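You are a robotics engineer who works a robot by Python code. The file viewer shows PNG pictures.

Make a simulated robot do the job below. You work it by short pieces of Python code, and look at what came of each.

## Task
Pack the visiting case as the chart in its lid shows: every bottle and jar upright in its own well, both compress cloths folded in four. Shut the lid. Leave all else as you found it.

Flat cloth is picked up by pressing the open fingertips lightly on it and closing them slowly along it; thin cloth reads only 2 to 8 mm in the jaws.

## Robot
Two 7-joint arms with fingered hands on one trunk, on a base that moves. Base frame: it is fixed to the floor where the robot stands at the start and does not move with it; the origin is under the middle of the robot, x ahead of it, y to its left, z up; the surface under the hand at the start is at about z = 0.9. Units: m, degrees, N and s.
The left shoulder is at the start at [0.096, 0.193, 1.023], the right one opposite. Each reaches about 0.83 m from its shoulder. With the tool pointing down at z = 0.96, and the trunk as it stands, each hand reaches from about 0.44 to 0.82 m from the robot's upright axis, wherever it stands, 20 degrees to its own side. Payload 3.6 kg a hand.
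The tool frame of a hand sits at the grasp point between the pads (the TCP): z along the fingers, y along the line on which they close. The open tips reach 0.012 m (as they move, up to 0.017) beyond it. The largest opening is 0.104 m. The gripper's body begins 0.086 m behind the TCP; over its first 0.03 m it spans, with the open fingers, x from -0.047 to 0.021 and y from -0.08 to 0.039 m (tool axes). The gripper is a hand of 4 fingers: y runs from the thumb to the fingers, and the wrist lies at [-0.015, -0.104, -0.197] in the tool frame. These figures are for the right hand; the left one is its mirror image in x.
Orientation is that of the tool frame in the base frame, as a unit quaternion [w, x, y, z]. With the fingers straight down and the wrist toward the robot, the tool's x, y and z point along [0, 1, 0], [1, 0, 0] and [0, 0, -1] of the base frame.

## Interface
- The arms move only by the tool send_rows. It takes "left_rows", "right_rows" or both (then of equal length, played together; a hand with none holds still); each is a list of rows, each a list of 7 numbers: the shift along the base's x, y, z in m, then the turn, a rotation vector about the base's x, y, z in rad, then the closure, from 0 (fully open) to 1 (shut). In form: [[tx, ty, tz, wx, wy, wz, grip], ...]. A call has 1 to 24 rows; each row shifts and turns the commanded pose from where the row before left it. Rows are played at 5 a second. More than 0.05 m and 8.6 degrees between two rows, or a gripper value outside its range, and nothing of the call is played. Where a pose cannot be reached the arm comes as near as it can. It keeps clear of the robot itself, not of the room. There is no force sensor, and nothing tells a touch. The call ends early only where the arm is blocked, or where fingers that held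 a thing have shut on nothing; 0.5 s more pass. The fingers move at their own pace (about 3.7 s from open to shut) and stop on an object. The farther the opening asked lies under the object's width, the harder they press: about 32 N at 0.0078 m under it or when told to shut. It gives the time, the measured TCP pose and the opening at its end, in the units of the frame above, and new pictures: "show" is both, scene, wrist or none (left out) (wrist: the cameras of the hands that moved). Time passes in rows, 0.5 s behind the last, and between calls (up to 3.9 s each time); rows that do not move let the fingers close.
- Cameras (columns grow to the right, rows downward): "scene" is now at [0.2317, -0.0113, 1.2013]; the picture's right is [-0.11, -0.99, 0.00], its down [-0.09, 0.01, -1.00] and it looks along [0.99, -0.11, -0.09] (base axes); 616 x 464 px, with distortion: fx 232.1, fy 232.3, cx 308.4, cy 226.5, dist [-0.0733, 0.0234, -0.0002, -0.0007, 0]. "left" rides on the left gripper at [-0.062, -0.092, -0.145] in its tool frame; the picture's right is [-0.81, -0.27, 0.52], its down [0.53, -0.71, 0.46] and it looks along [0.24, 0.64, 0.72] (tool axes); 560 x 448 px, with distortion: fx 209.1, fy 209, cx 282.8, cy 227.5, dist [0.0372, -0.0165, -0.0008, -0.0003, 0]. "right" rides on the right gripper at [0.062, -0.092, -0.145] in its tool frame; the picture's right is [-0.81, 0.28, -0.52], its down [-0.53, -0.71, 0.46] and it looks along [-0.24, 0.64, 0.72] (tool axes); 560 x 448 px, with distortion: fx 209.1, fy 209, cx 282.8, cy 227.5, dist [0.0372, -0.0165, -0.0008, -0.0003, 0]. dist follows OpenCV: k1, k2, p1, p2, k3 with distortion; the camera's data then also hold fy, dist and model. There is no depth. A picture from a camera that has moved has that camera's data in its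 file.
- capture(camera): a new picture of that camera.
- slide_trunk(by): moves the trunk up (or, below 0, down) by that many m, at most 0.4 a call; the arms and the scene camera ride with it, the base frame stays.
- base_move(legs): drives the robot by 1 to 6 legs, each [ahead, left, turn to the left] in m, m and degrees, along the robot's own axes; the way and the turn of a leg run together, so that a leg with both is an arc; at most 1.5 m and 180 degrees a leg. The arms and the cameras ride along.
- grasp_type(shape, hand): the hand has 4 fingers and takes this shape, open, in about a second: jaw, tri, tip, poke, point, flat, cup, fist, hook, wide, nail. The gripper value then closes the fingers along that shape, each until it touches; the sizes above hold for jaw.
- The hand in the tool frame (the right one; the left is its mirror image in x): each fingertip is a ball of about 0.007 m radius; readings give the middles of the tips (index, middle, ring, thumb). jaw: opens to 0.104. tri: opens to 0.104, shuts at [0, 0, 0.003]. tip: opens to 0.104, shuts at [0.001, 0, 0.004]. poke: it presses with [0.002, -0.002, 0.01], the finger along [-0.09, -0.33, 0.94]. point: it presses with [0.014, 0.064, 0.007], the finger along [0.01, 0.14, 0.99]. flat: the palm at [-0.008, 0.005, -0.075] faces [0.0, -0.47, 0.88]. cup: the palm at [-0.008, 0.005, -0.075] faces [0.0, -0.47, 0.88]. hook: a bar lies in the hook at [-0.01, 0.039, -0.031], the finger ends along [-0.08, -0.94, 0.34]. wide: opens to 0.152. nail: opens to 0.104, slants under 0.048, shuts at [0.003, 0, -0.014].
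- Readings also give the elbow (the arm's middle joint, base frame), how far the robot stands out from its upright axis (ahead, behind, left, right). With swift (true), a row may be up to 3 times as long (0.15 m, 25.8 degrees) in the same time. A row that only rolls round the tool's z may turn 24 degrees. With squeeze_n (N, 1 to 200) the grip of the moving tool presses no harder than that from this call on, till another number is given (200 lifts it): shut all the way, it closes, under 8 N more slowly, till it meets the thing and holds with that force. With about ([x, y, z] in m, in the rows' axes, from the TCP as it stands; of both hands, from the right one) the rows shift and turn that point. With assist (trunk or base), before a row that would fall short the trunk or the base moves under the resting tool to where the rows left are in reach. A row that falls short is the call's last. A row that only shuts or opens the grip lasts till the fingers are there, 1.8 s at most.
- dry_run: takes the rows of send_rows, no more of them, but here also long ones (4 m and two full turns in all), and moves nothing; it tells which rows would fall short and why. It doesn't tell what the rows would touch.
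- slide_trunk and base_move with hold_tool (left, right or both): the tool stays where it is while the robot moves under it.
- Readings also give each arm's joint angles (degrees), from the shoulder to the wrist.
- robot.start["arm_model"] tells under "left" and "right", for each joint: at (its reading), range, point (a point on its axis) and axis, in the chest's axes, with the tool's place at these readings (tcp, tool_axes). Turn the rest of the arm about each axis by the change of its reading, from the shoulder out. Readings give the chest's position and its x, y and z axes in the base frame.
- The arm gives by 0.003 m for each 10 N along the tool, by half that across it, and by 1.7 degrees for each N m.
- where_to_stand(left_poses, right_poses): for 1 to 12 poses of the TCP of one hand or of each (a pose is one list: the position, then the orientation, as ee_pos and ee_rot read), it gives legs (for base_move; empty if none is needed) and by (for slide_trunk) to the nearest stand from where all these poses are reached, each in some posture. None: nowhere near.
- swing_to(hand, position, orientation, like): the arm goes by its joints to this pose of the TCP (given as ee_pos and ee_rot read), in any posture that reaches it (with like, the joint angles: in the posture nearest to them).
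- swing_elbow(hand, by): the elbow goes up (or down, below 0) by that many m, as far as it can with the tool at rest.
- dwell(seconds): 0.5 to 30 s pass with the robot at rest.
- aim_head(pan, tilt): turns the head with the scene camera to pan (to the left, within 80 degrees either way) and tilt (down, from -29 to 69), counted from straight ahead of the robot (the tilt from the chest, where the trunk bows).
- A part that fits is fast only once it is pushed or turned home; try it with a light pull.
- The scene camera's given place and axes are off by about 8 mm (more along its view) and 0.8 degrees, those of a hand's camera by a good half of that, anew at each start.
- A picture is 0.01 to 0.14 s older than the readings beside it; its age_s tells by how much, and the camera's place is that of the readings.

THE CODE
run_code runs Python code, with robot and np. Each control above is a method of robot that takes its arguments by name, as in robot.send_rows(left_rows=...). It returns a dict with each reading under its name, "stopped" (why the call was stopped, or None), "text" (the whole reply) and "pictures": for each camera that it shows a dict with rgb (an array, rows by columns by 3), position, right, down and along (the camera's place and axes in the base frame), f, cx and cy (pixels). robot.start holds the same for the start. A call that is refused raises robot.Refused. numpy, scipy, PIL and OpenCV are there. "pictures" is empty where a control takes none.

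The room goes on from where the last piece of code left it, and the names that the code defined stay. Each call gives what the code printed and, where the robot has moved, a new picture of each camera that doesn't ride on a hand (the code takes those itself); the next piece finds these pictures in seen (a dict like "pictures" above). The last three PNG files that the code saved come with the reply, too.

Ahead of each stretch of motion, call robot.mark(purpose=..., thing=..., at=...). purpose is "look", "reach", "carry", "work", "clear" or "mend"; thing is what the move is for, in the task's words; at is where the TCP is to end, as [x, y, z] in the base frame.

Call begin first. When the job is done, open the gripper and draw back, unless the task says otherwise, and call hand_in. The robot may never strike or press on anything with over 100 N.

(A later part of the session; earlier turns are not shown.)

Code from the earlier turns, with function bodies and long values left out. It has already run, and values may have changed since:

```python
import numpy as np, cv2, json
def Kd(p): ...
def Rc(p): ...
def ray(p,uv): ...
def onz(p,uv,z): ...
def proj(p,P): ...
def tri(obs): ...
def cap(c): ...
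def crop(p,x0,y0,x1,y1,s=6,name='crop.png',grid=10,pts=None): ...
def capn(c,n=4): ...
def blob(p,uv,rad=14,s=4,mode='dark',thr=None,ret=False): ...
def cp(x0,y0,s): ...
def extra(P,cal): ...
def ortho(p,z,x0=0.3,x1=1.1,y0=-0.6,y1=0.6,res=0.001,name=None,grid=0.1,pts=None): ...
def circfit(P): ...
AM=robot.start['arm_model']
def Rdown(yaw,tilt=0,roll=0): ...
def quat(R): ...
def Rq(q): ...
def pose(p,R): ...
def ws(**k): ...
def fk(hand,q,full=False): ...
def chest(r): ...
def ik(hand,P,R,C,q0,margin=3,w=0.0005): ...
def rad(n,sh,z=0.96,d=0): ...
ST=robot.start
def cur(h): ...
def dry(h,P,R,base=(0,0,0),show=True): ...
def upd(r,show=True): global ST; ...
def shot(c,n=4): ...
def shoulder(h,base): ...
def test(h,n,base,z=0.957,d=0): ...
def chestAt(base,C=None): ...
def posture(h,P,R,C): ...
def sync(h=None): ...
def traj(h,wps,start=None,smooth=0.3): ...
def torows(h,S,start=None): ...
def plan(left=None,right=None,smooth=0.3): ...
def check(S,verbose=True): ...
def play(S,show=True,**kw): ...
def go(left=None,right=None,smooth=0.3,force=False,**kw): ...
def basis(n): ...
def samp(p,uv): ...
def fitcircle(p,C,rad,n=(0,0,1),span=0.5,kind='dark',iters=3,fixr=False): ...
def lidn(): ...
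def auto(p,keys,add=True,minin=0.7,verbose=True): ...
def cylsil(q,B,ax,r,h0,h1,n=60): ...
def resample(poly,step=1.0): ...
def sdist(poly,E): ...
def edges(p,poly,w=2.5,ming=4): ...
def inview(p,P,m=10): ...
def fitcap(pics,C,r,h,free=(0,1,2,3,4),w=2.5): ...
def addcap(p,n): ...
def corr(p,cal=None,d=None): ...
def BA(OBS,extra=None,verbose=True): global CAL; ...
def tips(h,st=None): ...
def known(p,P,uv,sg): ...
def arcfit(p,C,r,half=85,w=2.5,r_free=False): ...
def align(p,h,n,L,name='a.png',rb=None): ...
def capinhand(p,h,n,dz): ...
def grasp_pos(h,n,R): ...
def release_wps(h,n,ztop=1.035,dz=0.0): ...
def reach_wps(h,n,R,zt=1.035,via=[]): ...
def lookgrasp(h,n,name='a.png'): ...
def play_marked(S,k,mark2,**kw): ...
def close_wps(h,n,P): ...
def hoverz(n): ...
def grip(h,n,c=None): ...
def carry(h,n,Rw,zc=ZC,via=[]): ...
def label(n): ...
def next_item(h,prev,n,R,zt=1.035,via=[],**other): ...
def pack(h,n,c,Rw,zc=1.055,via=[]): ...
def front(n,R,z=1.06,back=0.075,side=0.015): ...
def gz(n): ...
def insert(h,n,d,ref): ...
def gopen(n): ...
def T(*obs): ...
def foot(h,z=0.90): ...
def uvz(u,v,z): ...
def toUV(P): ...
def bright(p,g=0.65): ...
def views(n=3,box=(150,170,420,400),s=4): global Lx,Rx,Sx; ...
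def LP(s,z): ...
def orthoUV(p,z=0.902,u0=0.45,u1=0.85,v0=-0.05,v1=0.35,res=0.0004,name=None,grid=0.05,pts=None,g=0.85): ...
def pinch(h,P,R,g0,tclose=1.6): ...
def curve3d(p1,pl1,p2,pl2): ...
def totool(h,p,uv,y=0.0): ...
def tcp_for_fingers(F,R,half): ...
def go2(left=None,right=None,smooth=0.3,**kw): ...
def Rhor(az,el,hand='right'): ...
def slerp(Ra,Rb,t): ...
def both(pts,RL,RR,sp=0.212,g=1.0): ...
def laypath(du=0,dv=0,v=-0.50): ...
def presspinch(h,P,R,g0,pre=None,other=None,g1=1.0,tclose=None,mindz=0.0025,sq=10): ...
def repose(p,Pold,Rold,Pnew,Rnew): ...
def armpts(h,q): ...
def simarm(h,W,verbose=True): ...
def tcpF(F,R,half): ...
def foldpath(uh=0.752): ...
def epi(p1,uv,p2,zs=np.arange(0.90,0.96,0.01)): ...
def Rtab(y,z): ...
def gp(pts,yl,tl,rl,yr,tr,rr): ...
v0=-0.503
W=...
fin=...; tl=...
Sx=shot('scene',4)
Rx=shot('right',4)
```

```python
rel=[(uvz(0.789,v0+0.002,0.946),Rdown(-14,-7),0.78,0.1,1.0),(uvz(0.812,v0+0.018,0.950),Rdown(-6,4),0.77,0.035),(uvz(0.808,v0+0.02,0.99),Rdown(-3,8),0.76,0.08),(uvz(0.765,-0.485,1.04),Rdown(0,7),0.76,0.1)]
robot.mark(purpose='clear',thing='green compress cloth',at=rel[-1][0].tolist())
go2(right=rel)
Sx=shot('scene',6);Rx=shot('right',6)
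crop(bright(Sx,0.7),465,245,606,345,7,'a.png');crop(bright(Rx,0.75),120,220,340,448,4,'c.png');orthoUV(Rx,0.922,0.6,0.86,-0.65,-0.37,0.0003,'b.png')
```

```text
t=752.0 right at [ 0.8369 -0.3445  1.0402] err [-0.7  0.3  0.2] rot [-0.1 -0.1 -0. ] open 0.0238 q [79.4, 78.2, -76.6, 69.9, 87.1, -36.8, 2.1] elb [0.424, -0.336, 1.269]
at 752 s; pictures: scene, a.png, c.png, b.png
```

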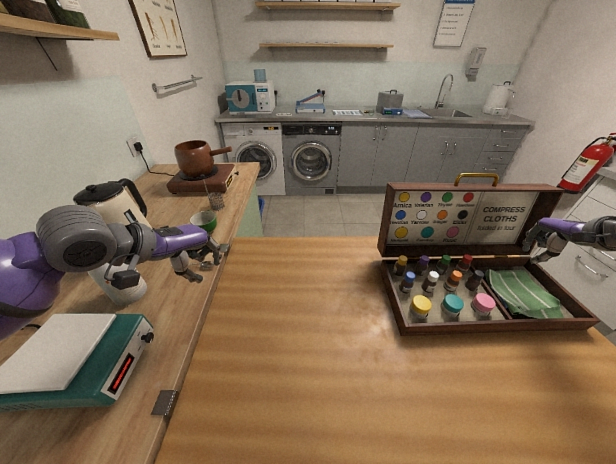

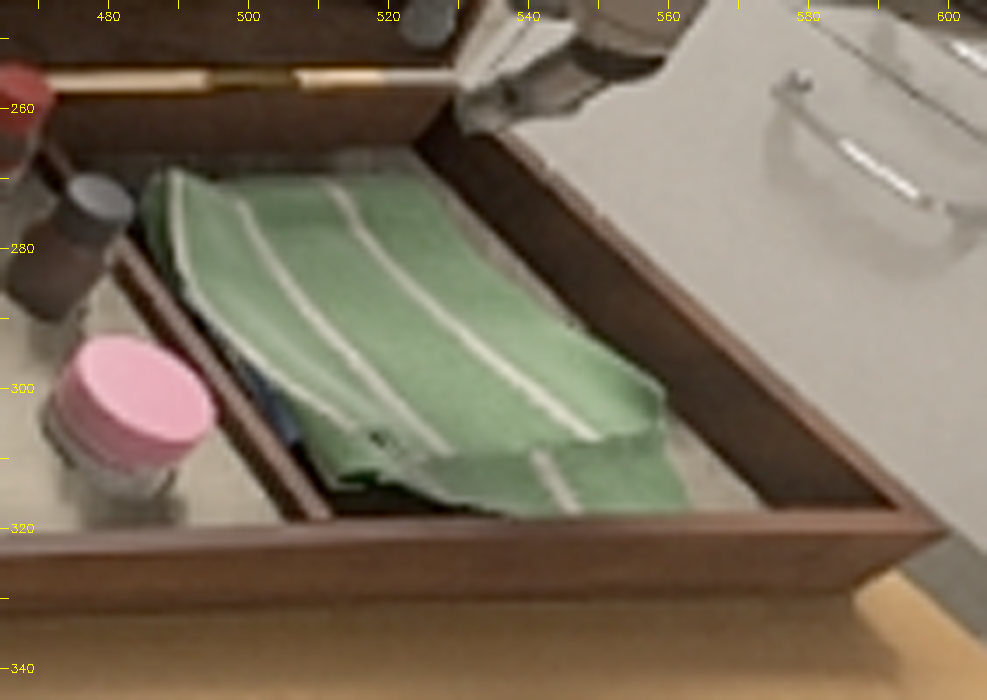

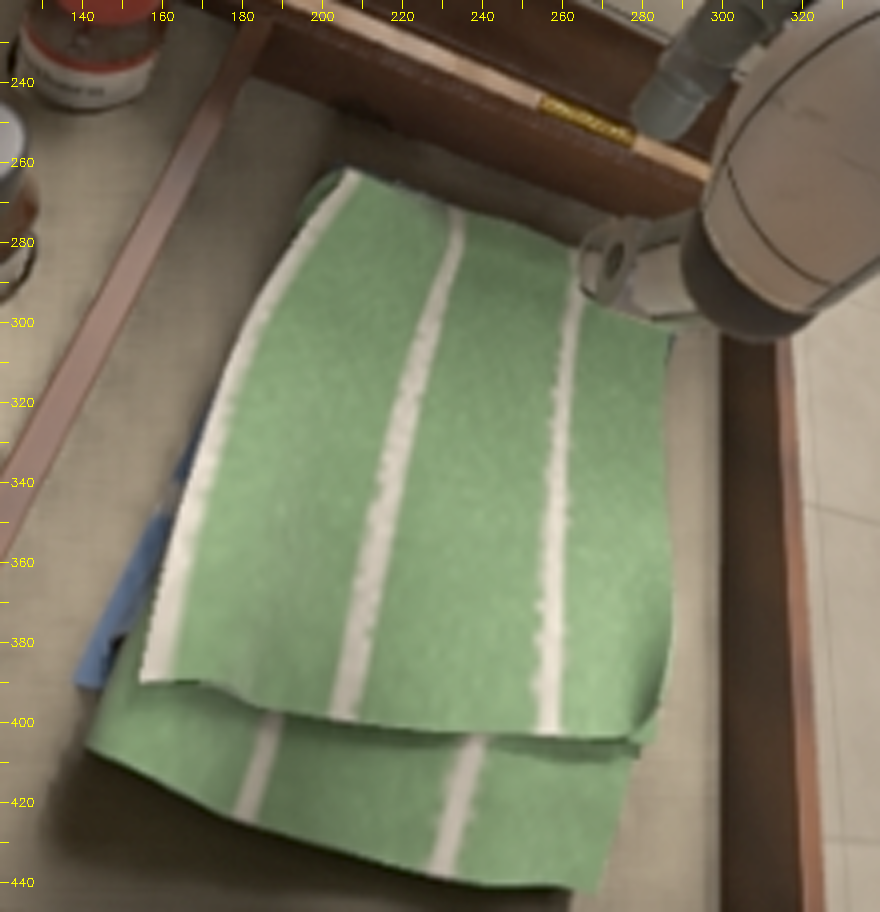

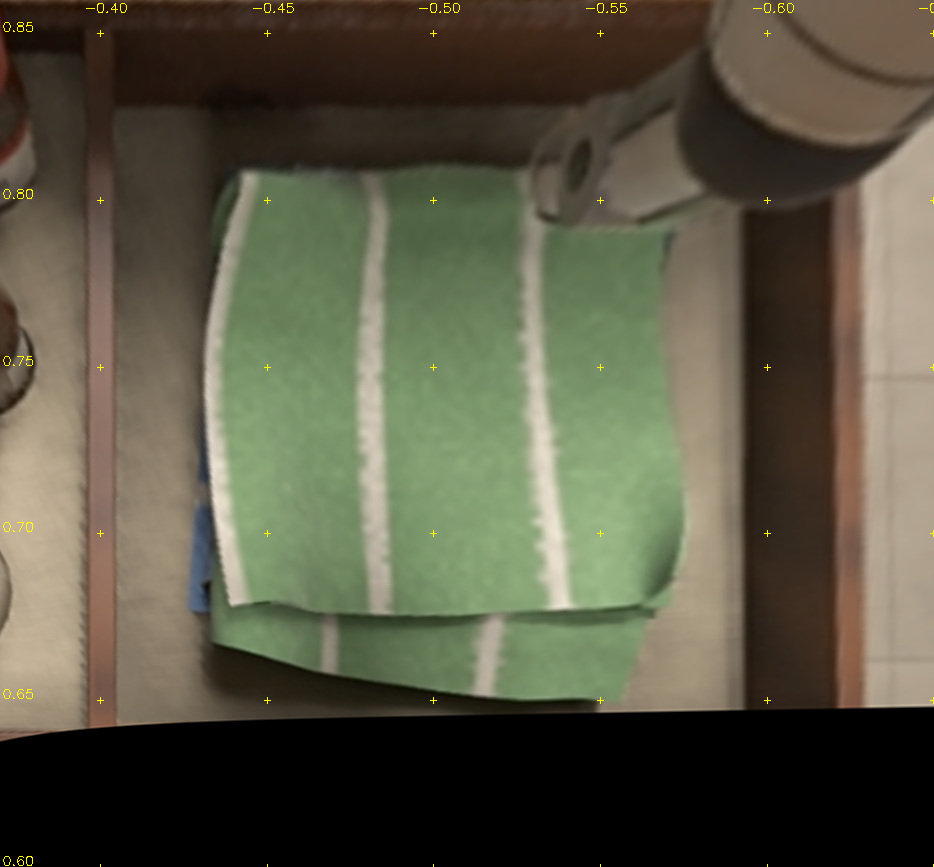

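```python
for nm,a,b in [('closed corner',(489.5,269),(207,262)),('N left',(515,306),(155,390)),('F left',(513,314),(141,406)),('N right',(559,301),(285,390)),('fold mid',(498.5,272.5),(233,272))]:
    print(nm,toUV(T((Sx,a),(Rx,b))).round(3))
Lx=shot('left',4)
crop(bright(Sx,0.8),370,160,616,345,5,'a.png');crop(bright(Rx,0.8),0,0,560,448,2,'c.png',grid=20);crop(bright(Lx,0.8),300,0,560,160,4,'b.png',grid=20)
```

```text
[ 0.8566 -0.295   0.9487] [[-0.1, -0.2], [-0.1, 0.4]]
closed corner [ 0.792 -0.439  0.949]
[ 0.7429 -0.3126  0.9408] [[0.0, -0.0], [-0.0, -0.0]]
N left [ 0.677 -0.437  0.941]
[ 0.7322 -0.3116  0.9227] [[-0.3, -0.2], [0.1, 0.9]]
F left [ 0.667 -0.434  0.923]
[ 0.775 -0.432  0.942] [[-0.7, -0.2], [0.8, 1.3]]
N right [ 0.688 -0.56   0.942]
[ 0.8685 -0.3319  0.9313] [[-0.8, -1.3], [-0.4, 3.2]]
fold mid [ 0.798 -0.478  0.931]
at 752 s; pictures: a.png, c.png, b.png
```

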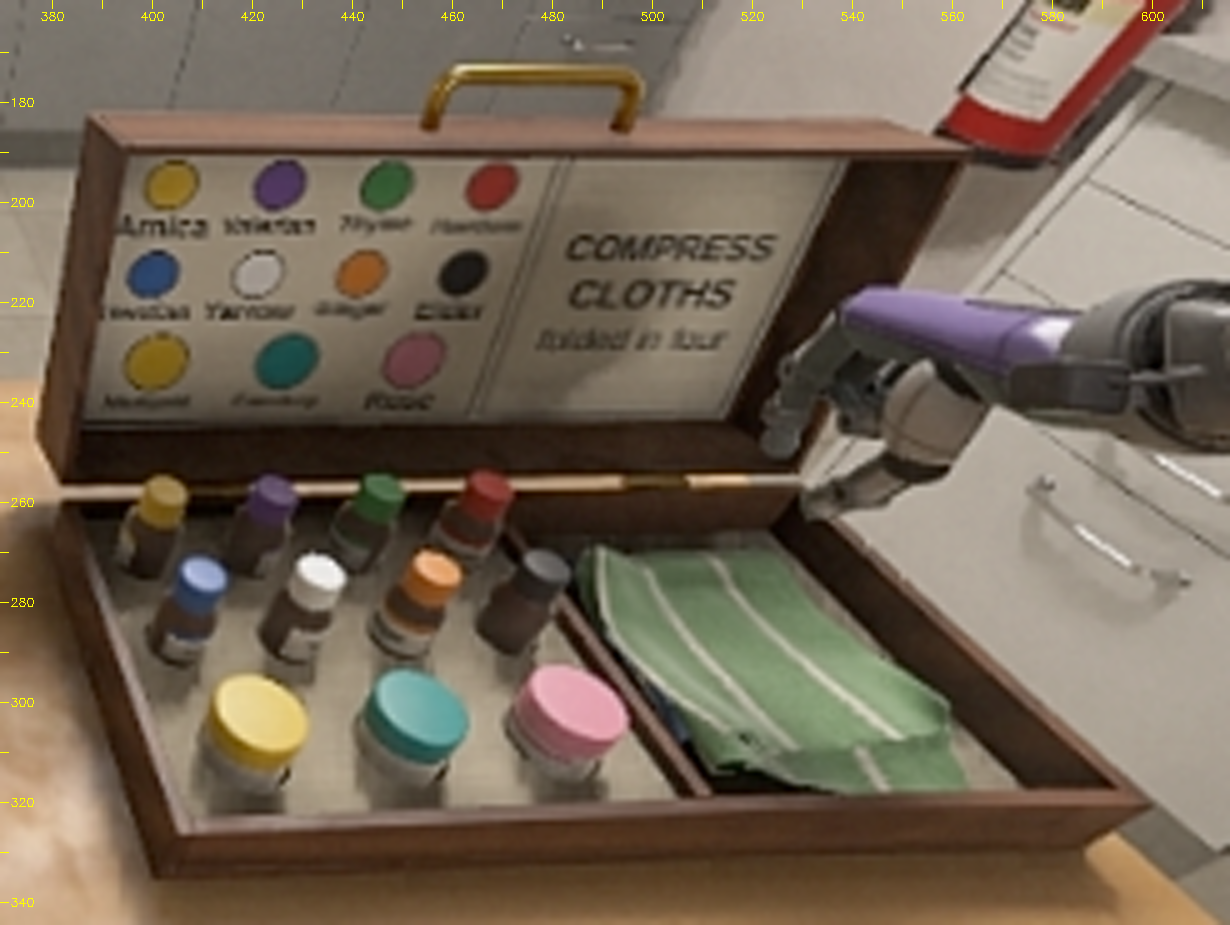

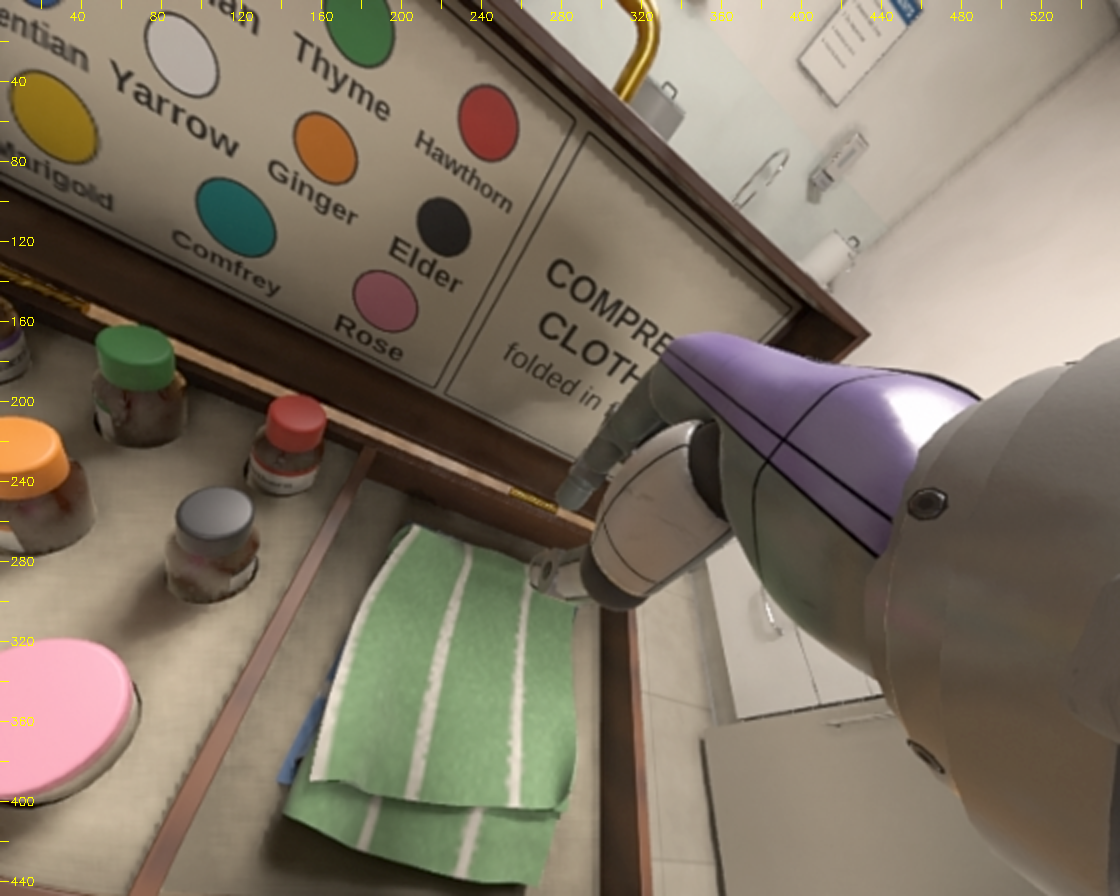

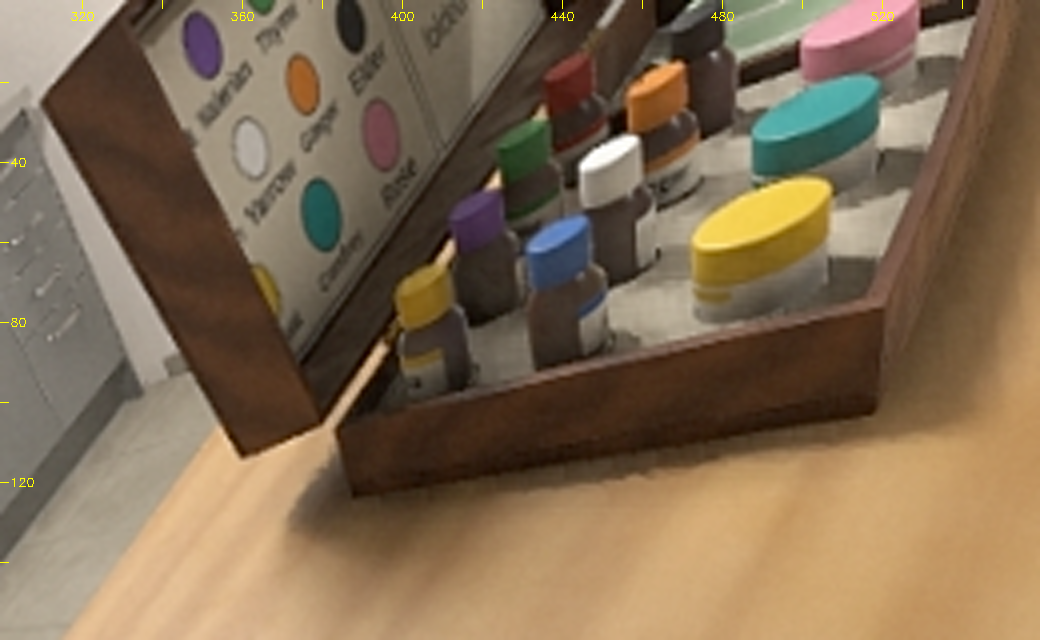

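```python
Sx=shot('scene',3);Lx=shot('left',3);Rx=shot('right',3)
crop(bright(Sx,0.8),0,0,616,464,2,'a.png',grid=20)
crop(bright(Lx,0.8),0,0,560,448,2,'b.png',grid=20)
crop(bright(Rx,0.8),0,0,560,448,2,'c.png',grid=20)
print({k:v for k,v in ST.items() if k not in('pictures','text')})
```

```text
{'stopped': None, 'time': 752.0, 'left_ee_pos': [0.639, 0.4075, 1.0698], 'left_ee_rot': [0.073, 0.84, 0.535, 0.048], 'left_opening': 0.0333, 'left_shape': 'tip', 'left_fingertips': [[0.0005, 0.0244, 0.0048], [0.009, -0.0044, -0.0468], [0.0249, -0.0068, -0.0554], [-0.0006, -0.0243, 0.0027]], 'left_joint angles': [47.4, 66.7, -36.8, 121.9, 66.3, -54.8, 11.4], 'left_elbow': [0.271, 0.616, 1.198], 'right_ee_pos': [0.8369, -0.3445, 1.0402], 'right_ee_rot': [0.044, 0.706, 0.706, 0.043], 'right_opening': 0.0238, 'right_shape': 'tip', 'right_fingertips': [[-0.0005, 0.0188, 0.0034], [-0.008, -0.0028, -0.0476], [-0.0244, -0.0077, -0.0549], [0.0001, -0.0195, 0.0029]], 'right_joint angles': [79.4, 78.2, -76.6, 69.9, 87.1, -36.8, 2.1], 'right_elbow': [0.424, -0.336, 1.269], "right joints allow a turn about the tool's z of": [120.0, -40.0], 'trunk travel left (down, up)': [-0.519, 0.017], 'robot x, y, heading': [0.2355, 0.13, 9.9], 'stands out': [0.55, 0.26, 0.55, 0.62], 'chest position': [0.2336, 0.1302, 1.3008], 'chest axes': [[0.966, 0.1695, -0.1953], [-0.1729, 0.9849, 0.0], [0.1924, 0.0338, 0.9807]], 'head pan, tilt': [0.0, 37.9]}
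at 752 s; pictures: a.png, b.png, c.png
```

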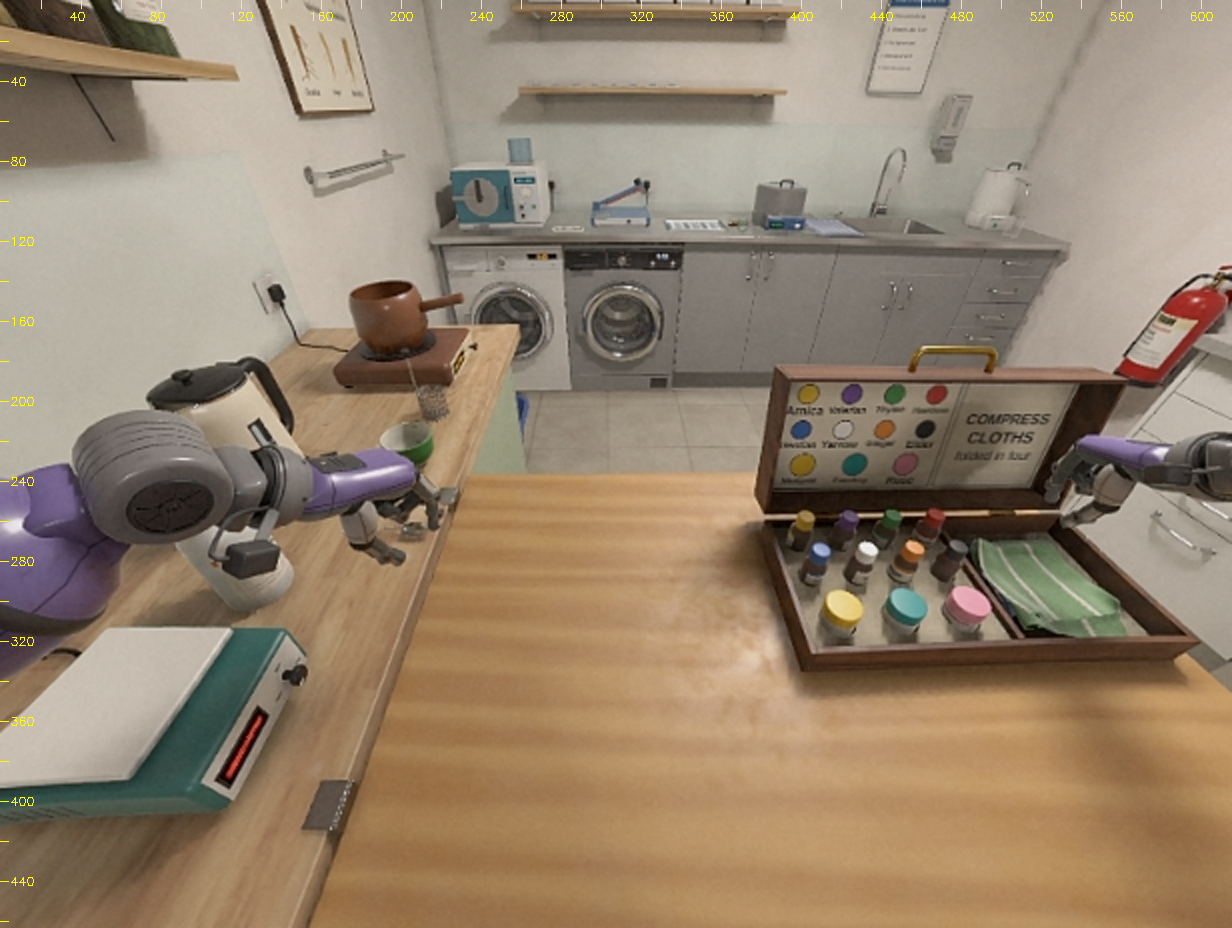

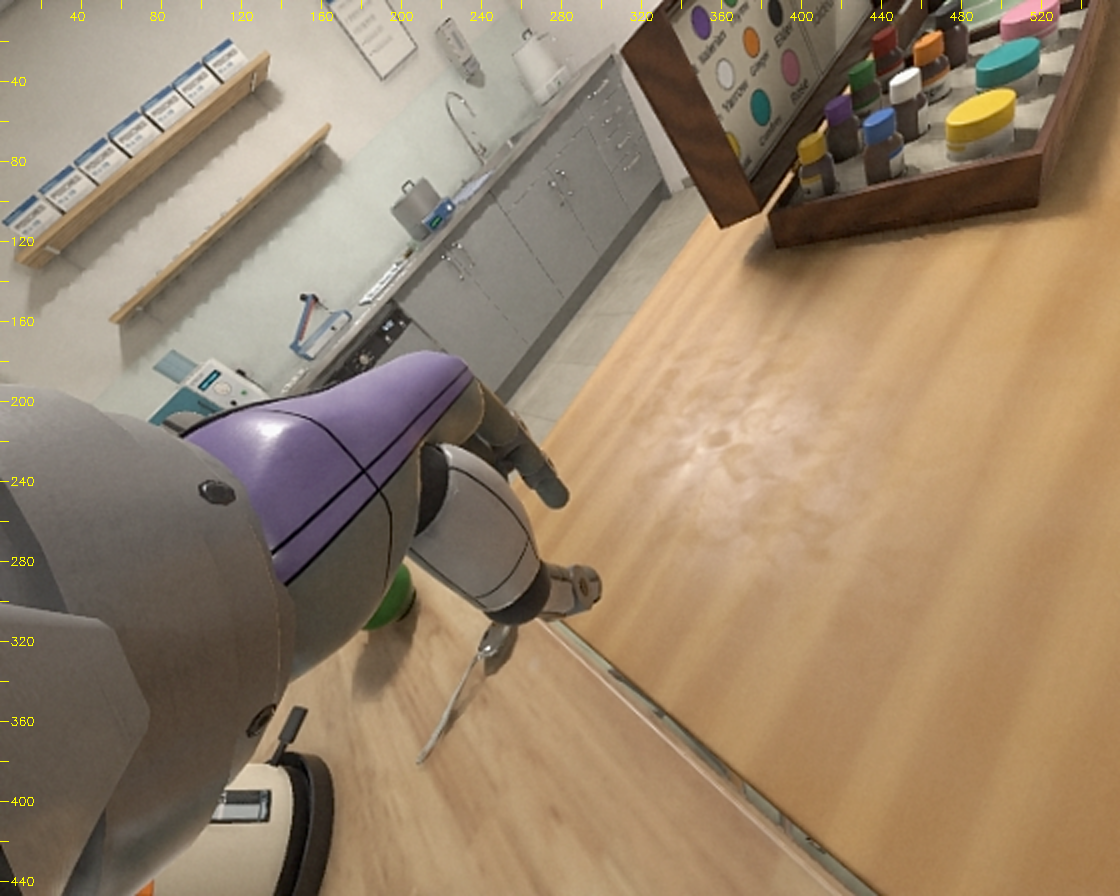

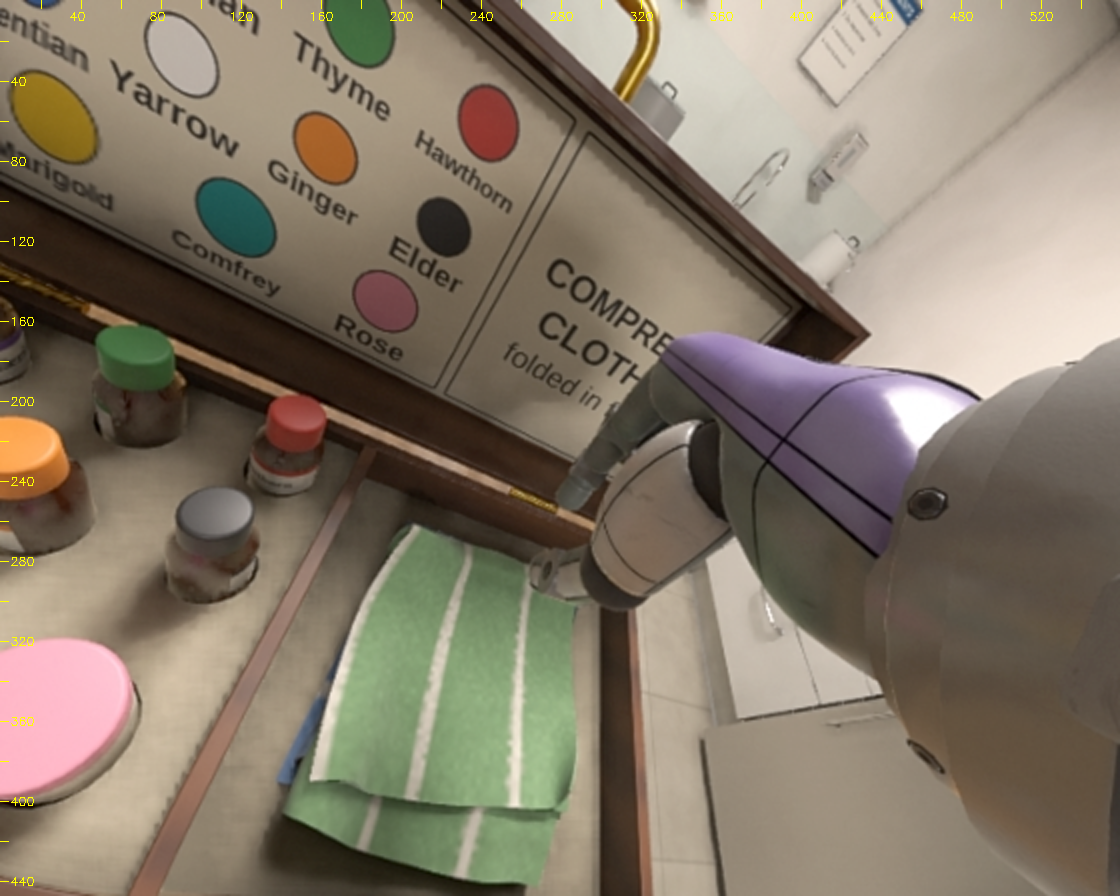

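```python
print(np.array(AM['right']['range']))
HG=np.array([0.85,0.938]); BAR=np.array([0.917,1.176]); VB=-0.39
def arcpose(a,t,dep=0.003,hg=None,bar=None,vb=None):
    hg=HG if hg is None else hg; bar=BAR if bar is None else bar; vb=VB if vb is None else vb
    c,s=np.cos(np.radians(a)),np.sin(np.radians(a)); d=bar-hg
    b=hg+np.array([c*d[0]-s*d[1],s*d[0]+c*d[1]])
    R=Rdown(10,t); return uvz(b[0],vb,b[1])+R[:,2]*dep,R
for t0,t1 in[(25,55),(20,50),(30,50)]:
    P0,R0=arcpose(0,t0)
    W=[(uvz(0.80,-0.43,1.19),Rdown(6,t0-5),0.7,0.15),(P0-R0[:,2]*0.05,R0,0.68,0.12),(P0,R0,0.68,0.06)]
    for a in np.linspace(0,99.3,12)[1:]:
        P,R=arcpose(a,t0+(t1-t0)*a/99.3); W.append((P,R,1.0,0.1))
    print(t0,t1,check(plan(right=W)))
    if t0==25: simarm('right',W)
```

```text
[[ -66.  170.]
 [ -23.  147.]
 [-147.  147.]
 [   2.  144.]
 [-164.  164.]
 [-115.  115.]
 [-172.  172.]]
25 55 True
0 [ 80.  79. -76.  71.  87. -37.   2.] 0.0 elb [ 0.423 -0.337  1.271] fore [ 0.515 -0.363  1.258] wrist [ 0.709 -0.357  1.231]
2 [ 84.  81. -74.  77.  84. -39.   5.] 0.0 elb [ 0.415 -0.341  1.281] fore [ 0.51  -0.361  1.277] wrist [ 0.704 -0.342  1.272]
4 [ 88.  81. -71.  81.  82. -41.   7.] 0.0 elb [ 0.413 -0.343  1.289] fore [ 0.508 -0.357  1.296] wrist [ 0.701 -0.326  1.315]
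6 [ 91.  78. -69.  80.  81. -43.   6.] 0.0 elb [ 0.429 -0.335  1.291] fore [ 0.524 -0.346  1.306] wrist [ 0.713 -0.309  1.342]
8 [ 93.  70. -68.  72.  80. -43.   3.] 0.0 elb [ 0.466 -0.313  1.289] fore [ 0.56  -0.325  1.306] wrist [ 0.748 -0.29   1.348]
10 [ 95.  63. -68.  63.  81. -41.  -2.] 0.0 elb [ 0.496 -0.289  1.288] fore [ 0.59  -0.303  1.304] wrist [ 0.779 -0.275  1.349]
12 [ 93.  61. -68.  60.  82. -39.  -4.] 0.0 elb [ 0.504 -0.281  1.281] fore [ 0.599 -0.297  1.293] wrist [ 0.79  -0.272  1.329]
14 [ 91.  60. -68.  59.  83. -36.  -5.] 0.0 elb [ 0.506 -0.279  1.274] fore [ 0.6   -0.296  1.282] wrist [ 0.793 -0.272  1.31 ]
16 [ 88.  70. -69.  73.  79. -32.   4.] 0.0 elb [ 0.467 -0.312  1.275] fore [ 0.562 -0.32   1.283] wrist [ 0.752 -0.279  1.306]
18 [ 84.  79. -69.  86.  74. -27.  13.] 0.0 elb [ 0.423 -0.338  1.281] fore [ 0.519 -0.34   1.285] wrist [ 0.707 -0.287  1.298]
20 [ 80.  88. -70.  96.  66. -19.  24.] 0.0 elb [ 0.38  -0.355  1.291] fore [ 0.477 -0.354  1.288] wrist [ 0.663 -0.294  1.283]
22 [ 78.  96. -75. 104.  45. -12.  47.] 0.0 elb [ 0.341 -0.364  1.304] fore [ 0.437 -0.363  1.291] wrist [ 0.621 -0.302  1.261]
24 [ 98. 102. -99. 110.  12.  -8.  77.] 0.0 elb [ 0.305 -0.369  1.294] fore [ 0.399 -0.369  1.274] wrist [ 0.581 -0.309  1.234]
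26 [ 119.  110. -121.  113.   -4.   -6.   84.] 0.0 elb [ 0.266 -0.366  1.257] fore [ 0.36  -0.369  1.235] wrist [ 0.545 -0.315  1.2  ]
28 [ 132.  119. -133.  114.  -12.   -2.   82.] 0.0 elb [ 0.231 -0.352  1.211] fore [ 0.324 -0.361  1.188] wrist [ 0.514 -0.321  1.161]
30 [ 140.  130. -140.  113.  -17.    5.   78.] 0.0 elb [ 0.203 -0.327  1.164] fore [ 0.295 -0.344  1.14 ] wrist [ 0.488 -0.325  1.118]
32 [ 147.  139. -144.  109.  -24.   13.   75.] 0.0 elb [ 0.185 -0.293  1.119] fore [ 0.274 -0.32   1.092] wrist [ 0.469 -0.329  1.072]
34 [ 149.  144. -144.  103.  -24.   22.   72.] 0.019 elb [ 0.179 -0.275  1.1  ] fore [ 0.262 -0.312  1.069] wrist [ 0.454 -0.344  1.041]
36 [ 150.  144. -144.   99.  -22.   27.   69.] 0.038 elb [ 0.179 -0.275  1.1  ] fore [ 0.26  -0.316  1.064] wrist [ 0.447 -0.359  1.029]
20 50 True
30 50 True
at 752 s; pictures: scene
```

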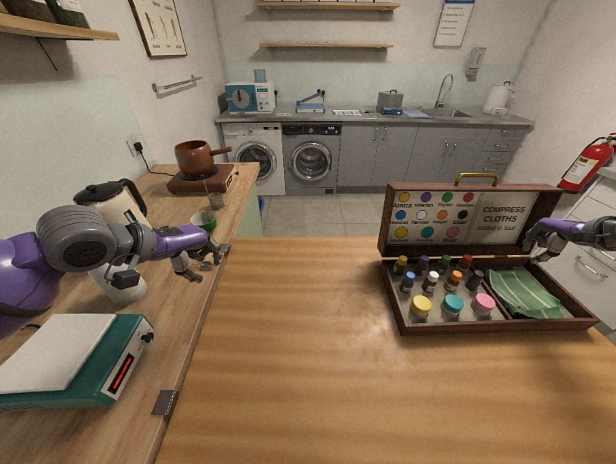

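```python
def mkW(t0,t1):
    P0,R0=arcpose(0,t0)
    W=[(uvz(0.80,-0.43,1.19),Rdown(6,t0-5),0.7,0.15),(P0-R0[:,2]*0.05,R0,0.68,0.12),(P0,R0,0.68,0.06)]
    for a in np.linspace(0,99.3,12)[1:]:
        P,R=arcpose(a,t0+(t1-t0)*a/99.3); W.append((P,R,1.0,0.1))
    return W
S=plan(right=mkW(25,55))['right']
idx=np.unique(np.linspace(0,len(S)-1,24).round().astype(int))
r=robot.dry_run(right_rows=torows('right',[S[i] for i in idx]))
print({k:v for k,v in r.items() if k!='pictures'})
C_=chest(ST)
rng=np.random.default_rng(0)
for a,t in[(0,25),(50,40),(99.3,55)]:
    P,R=arcpose(a,t); sols=[]
    for k in range(60):
        q0=np.array([rng.uniform(-40,120),rng.uniform(0,100),rng.uniform(-100,100),rng.uniform(40,120),rng.uniform(-120,120),rng.uniform(-80,80),rng.uniform(-90,90)])
        q,e,el=ik('right',P,R,C_,q0)
        if e<1e-3: sols.append((el[2],q,el))
    sols.sort(key=lambda x:-x[0]); print('a',a,len(sols))
    for s in sols[::3]: print('  ',s[1].round(0),toUV(s[2]).round(3))
```

```text
{'stopped': None, 'text': 'every row is in reach\nright fingertips at the last pose, as now bent (base frame): [[0.679, -0.276, 0.977], [0.627, -0.293, 0.989], [0.621, -0.312, 0.99], [0.656, -0.28, 0.946]]', 'every row is in reach': '', 'right fingertips at the last pose, as now bent (base frame)': [[0.679, -0.276, 0.977], [0.627, -0.293, 0.989], [0.621, -0.312, 0.99], [0.656, -0.28, 0.946]]}
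a 0 55
   [129.  19. 144.  57. 103.  40.  83.] [ 0.541 -0.221  1.409]
   [-46. 134.  18.  57.  18.  14. 115.] [ 0.477 -0.322  1.394]
   [-50. 129.  32.  57. 161. -14. -39.] [ 0.467 -0.337  1.375]
   [ 129.   52. -144.   56.  152.  -15.  -33.] [ 0.465 -0.341  1.37 ]
   [114.   8. 111.  57. 130.  58.  94.] [ 0.573 -0.174  1.354]
   [ 118.   57. -120.   57.  118.  -21.  -13.] [ 0.457 -0.355  1.339]
   [ 116.   58. -115.   57.  113.  -22.  -11.] [ 0.456 -0.356  1.332]
   [ 99.   6.  84.  57. -28. -68. -72.] [ 0.58  -0.165  1.29 ]
   [ 81.  55. -46.  57.  73. -43.  -9.] [ 0.463 -0.348  1.246]
   [ 76.  51. -33.  57.  65. -48. -11.] [ 0.47  -0.338  1.229]
   [ 74.  49. -27.  57.  62. -50. -13.] [ 0.474 -0.333  1.222]
   [ 81.  14.  48.  57.   3. -72. -50.] [ 0.559 -0.2    1.214]
   [ 72.  46. -19.  57.  57. -53. -15.] [ 0.48  -0.324  1.212]
   [ 71.  43. -11.  57.  52. -56. -18.] [ 0.487 -0.313  1.203]
   [ 70.  41.  -7.  57.  49. -58. -20.] [ 0.492 -0.306  1.198]
   [ 70.  37.   0.  57.  44. -61. -23.] [ 0.499 -0.294  1.192]
   [ 70.  37.   1.  57.  43. -61. -23.] [ 0.501 -0.292  1.192]
   [ 73.  24.  25.  57.  24. -69. -36.] [ 0.531 -0.244  1.189]
   [ 70.  32.   9.  57.  37. -64. -27.] [ 0.511 -0.276  1.188]
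a 50 55
   [ -23.  144.  -40.  111.  -58.  -65. -162.] [ 0.425 -0.305  1.483]
   [131.  14. 126. 111. 139.  92.  40.] [ 0.539 -0.204  1.429]
   [ 58. 105. -69. 111. -52. -13. 146.] [ 0.241 -0.414  1.34 ]
   [ 66. 104. -76. 111. -46. -12. 139.] [ 0.237 -0.415  1.33 ]
   [ 87. 103. -92. 111. 155.   9. -66.] [ 0.229 -0.415  1.306]
   [ 100.  104. -102.  111.   -5.   -8.   92.] [ 0.225 -0.415  1.292]
   [-63.  75.  64. 111.  26.  -9.  58.] [ 0.22  -0.413  1.269]
   [ 117.  105. -116.  111.   27.   -9.   57.] [ 0.22  -0.413  1.269]
   [-62.  75.  64. 111.  27.  -9.  56.] [ 0.22  -0.413  1.268]
   [-55.  73.  59. 111.  38. -10.  43.] [ 0.218 -0.411  1.257]
   [-42.  70.  50. 111.  53. -14.  25.] [ 0.217 -0.406  1.232]
   [ -33.   68.   45.  111. -121.   18. -164.] [ 0.217 -0.401  1.212]
   [-26.  64.  41. 111.  62. -22.   9.] [ 0.219 -0.395  1.19 ]
   [-15.  58.  38. 111.  65. -29.   1.] [ 0.226 -0.38   1.154]
   [ -9.  54.  37. 111.  65. -35.  -4.] [ 0.235 -0.367  1.129]
   [  4.  43.  38. 111.  64. -48. -14.] [ 0.266 -0.331  1.08 ]
   [ 46.   8.  61. 111.  40. -93. -49.] [ 0.458 -0.175  1.055]
   [ 17.  30.  43. 111.  58. -64. -24.] [ 0.321 -0.279  1.041]
   [  23.   25.   46.  111. -125.   71.  151.] [ 0.349 -0.255  1.033]
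a 99.3 53
   [  56.   89. -115.   97.   93.   72.   -8.] [ 0.287 -0.416  1.264]
   [ 36.  89. -94.  97.  93.  72.  -8.] [ 0.285 -0.416  1.263]
   [-12.  88. -45.  97.  91.  70.  -8.] [ 0.278 -0.416  1.26 ]
   [-41.  59.  13.  97.  59.  40.   1.] [ 0.167 -0.376  1.18 ]
   [-38.  53.  17.  97.  47.  34.   8.] [ 0.152 -0.358  1.156]
   [-37.  51.  18.  97.  43.  33.  11.] [ 0.148 -0.352  1.149]
   [ -37.   50.   18.   97. -137.  -32. -168.] [ 0.148 -0.351  1.148]
   [-36.  50.  18.  97.  41.  32.  13.] [ 0.147 -0.349  1.145]
   [ -32.   42.   23.   97. -160.  -27. -152.] [ 0.137 -0.322  1.116]
   [ -32.   42.   24.   97. -161.  -27. -151.] [ 0.137 -0.321  1.114]
   [-28.  35.  28.  97.  -2.  26.  46.] [ 0.136 -0.296  1.089]
   [ -23.   28.   34.   97.  153.  -28. -114.] [ 0.142 -0.265  1.061]
   [-20.  24.  37.  97. -40.  31.  75.] [ 0.149 -0.246  1.046]
   [-16.  20.  40.  97. -49.  35.  81.] [ 0.159 -0.23   1.033]
   [ -6.  10.  52.  97. -71.  48.  93.] [ 0.2   -0.183  1.002]
   [ -0.   6.  57.  97. -78.  55.  95.] [ 0.225 -0.164  0.993]
   [ 16.  -1.  74.  97.  86. -74. -83.] [ 0.304 -0.127  0.986]
   [ 10.   1.  68.  97.  91. -67. -83.] [ 0.275 -0.138  0.985]
at 752 s; pictures: scene
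```

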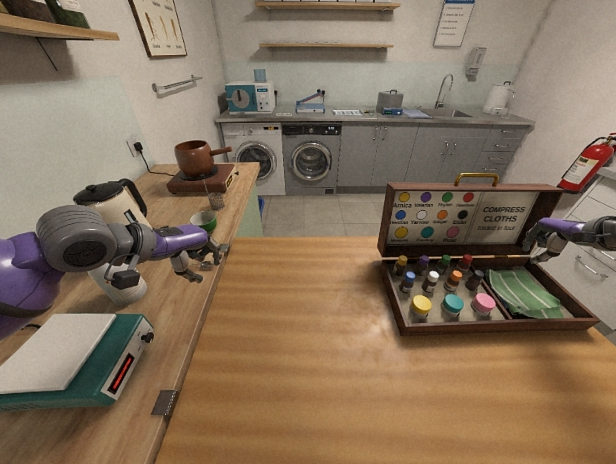

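```python
R_prev=Rx; S_prev=Sx
P0,R0=arcpose(0,25)
pre=P0-R0[:,2]*0.05
robot.mark(purpose='reach',thing='lid handle of the visiting case',at=[float(x) for x in P0])
go(right=[(uvz(0.795,-0.44,1.185),Rdown(6,20),0.72,0.16),(pre,R0,0.68,0.12)])
Sx=shot('scene',3);Rx=shot('right',3)
crop(bright(Sx,0.8),400,100,616,260,5,'a.png',grid=10)
crop(bright(Rx,0.8),0,0,560,448,2,'b.png',grid=20)
pts=[proj(corr(Rx),uvz(0.917,v,1.176)) for v in np.linspace(-0.33,-0.42,7)]
print(pts)
crop(bright(Rx,0.8),140,160,400,380,4,'c.png',grid=10,pts=pts)
```

```text
t=754.9 right at [ 0.9509 -0.2286  1.2189] err [-0.3 -0.3  0.3] rot [-0.3  0.1 -0.2] open 0.0321 q [96.4, 63.0, -69.7, 63.6, 81.4, -41.5, -1.0] elb [0.496, -0.289, 1.293]
[array([[205.47724915, 247.19737334]]), array([[219.43736056, 255.0445243 ]]), array([[232.83233445, 262.59362198]]), array([[245.70715886, 269.86941658]]), array([[258.10317851, 276.89391343]]), array([[270.05776726, 283.68641754]]), array([[281.60428032, 290.26368029]])]
Traceback (most recent call last):
  File "code244", line 11, in <module>
    crop(bright(Rx,0.8),140,160,400,380,4,'c.png',grid=10,pts=pts)
    ~~~~^^^^^^^^^^^^^^^^^^^^^^^^^^^^^^^^^^^^^^^^^^^^^^^^^^^^^^^^^^
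  File "code2", line 38, in crop
    for u,v in pts:
        ^^^
ValueError: not enough values to unpack (expected 2, got 1)
at 755 s; pictures: scene, a.png, b.png
```

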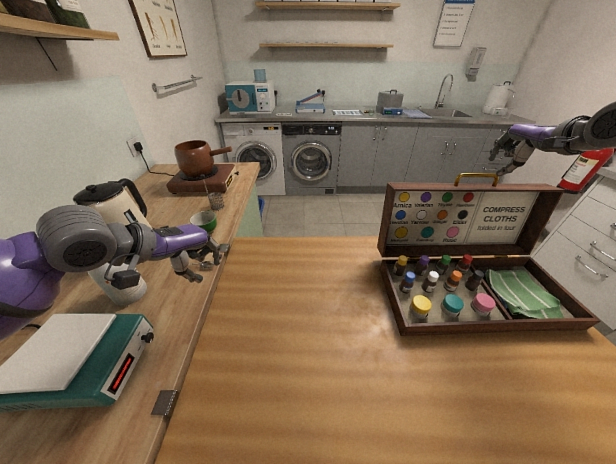

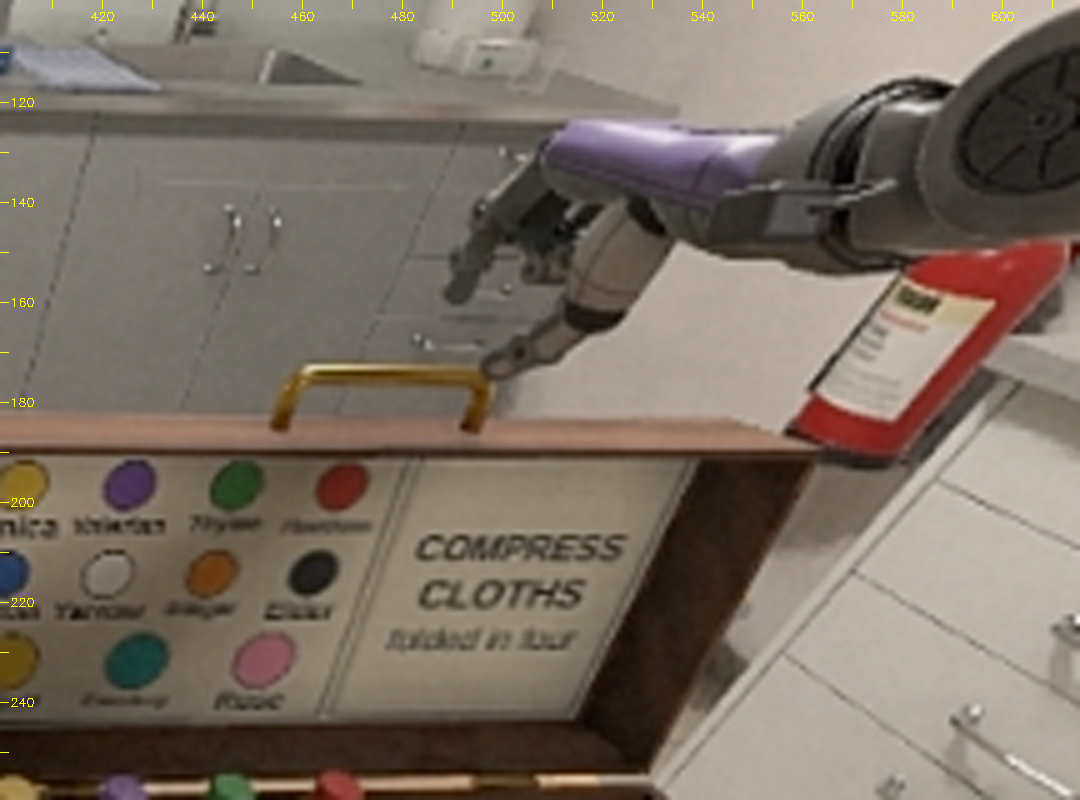

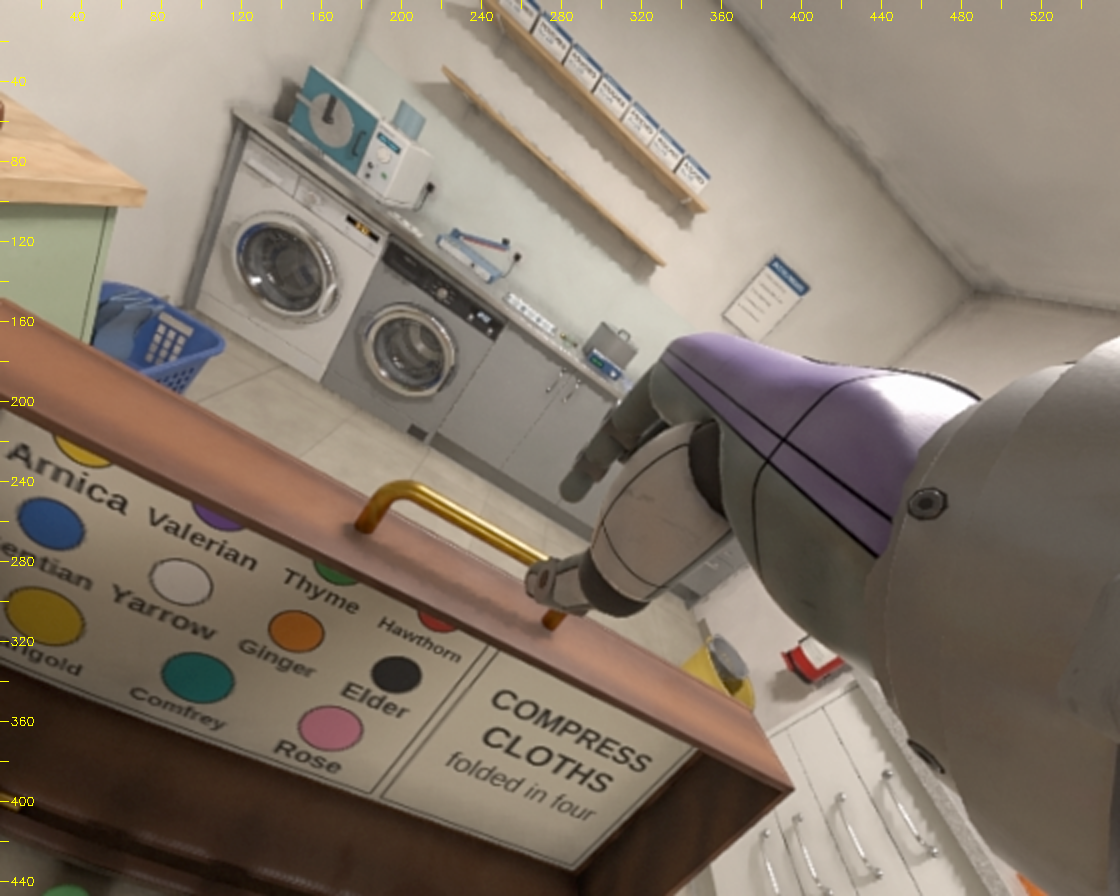

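```python
pts=[proj(corr(Rx),uvz(0.917,v,1.176))[0] for v in np.linspace(-0.33,-0.42,7)]
crop(bright(Rx,0.8),160,220,410,410,5,'a.png',grid=10,pts=pts)
pts=[proj(corr(R_prev),uvz(0.917,v,1.176))[0] for v in np.linspace(-0.33,-0.42,7)]+[proj(corr(R_prev),uvz(0.85,v,0.938))[0] for v in np.linspace(-0.25,-0.55,7)]
print(np.round(pts,1))
crop(bright(R_prev,0.8),220,0,450,270,4,'b.png',grid=10,pts=pts)
pts=[proj(corr(Sx),uvz(0.917,v,1.176))[0] for v in np.linspace(-0.33,-0.42,7)]+[proj(corr(Sx),uvz(0.85,v,0.938))[0] for v in np.linspace(-0.15,-0.6,7)]+[proj(corr(Sx),p)[0] for p in tips('right')[[0,3]]]
crop(bright(Sx,0.8),370,140,616,340,5,'c.png',grid=10,pts=pts)
```

```text
[[217.9 -95.7]
 [237.4 -78.7]
 [256.1 -61.2]
 [273.7 -43.8]
 [290.3 -26.9]
 [305.8 -10.8]
 [320.3   4.5]
 [ 39.1 153.4]
 [ 96.4 178.2]
 [146.  199.5]
 [188.3 217.7]
 [224.7 233.3]
 [256.3 246.9]
 [284.3 259. ]]
at 755 s; pictures: a.png, b.png, c.png
```

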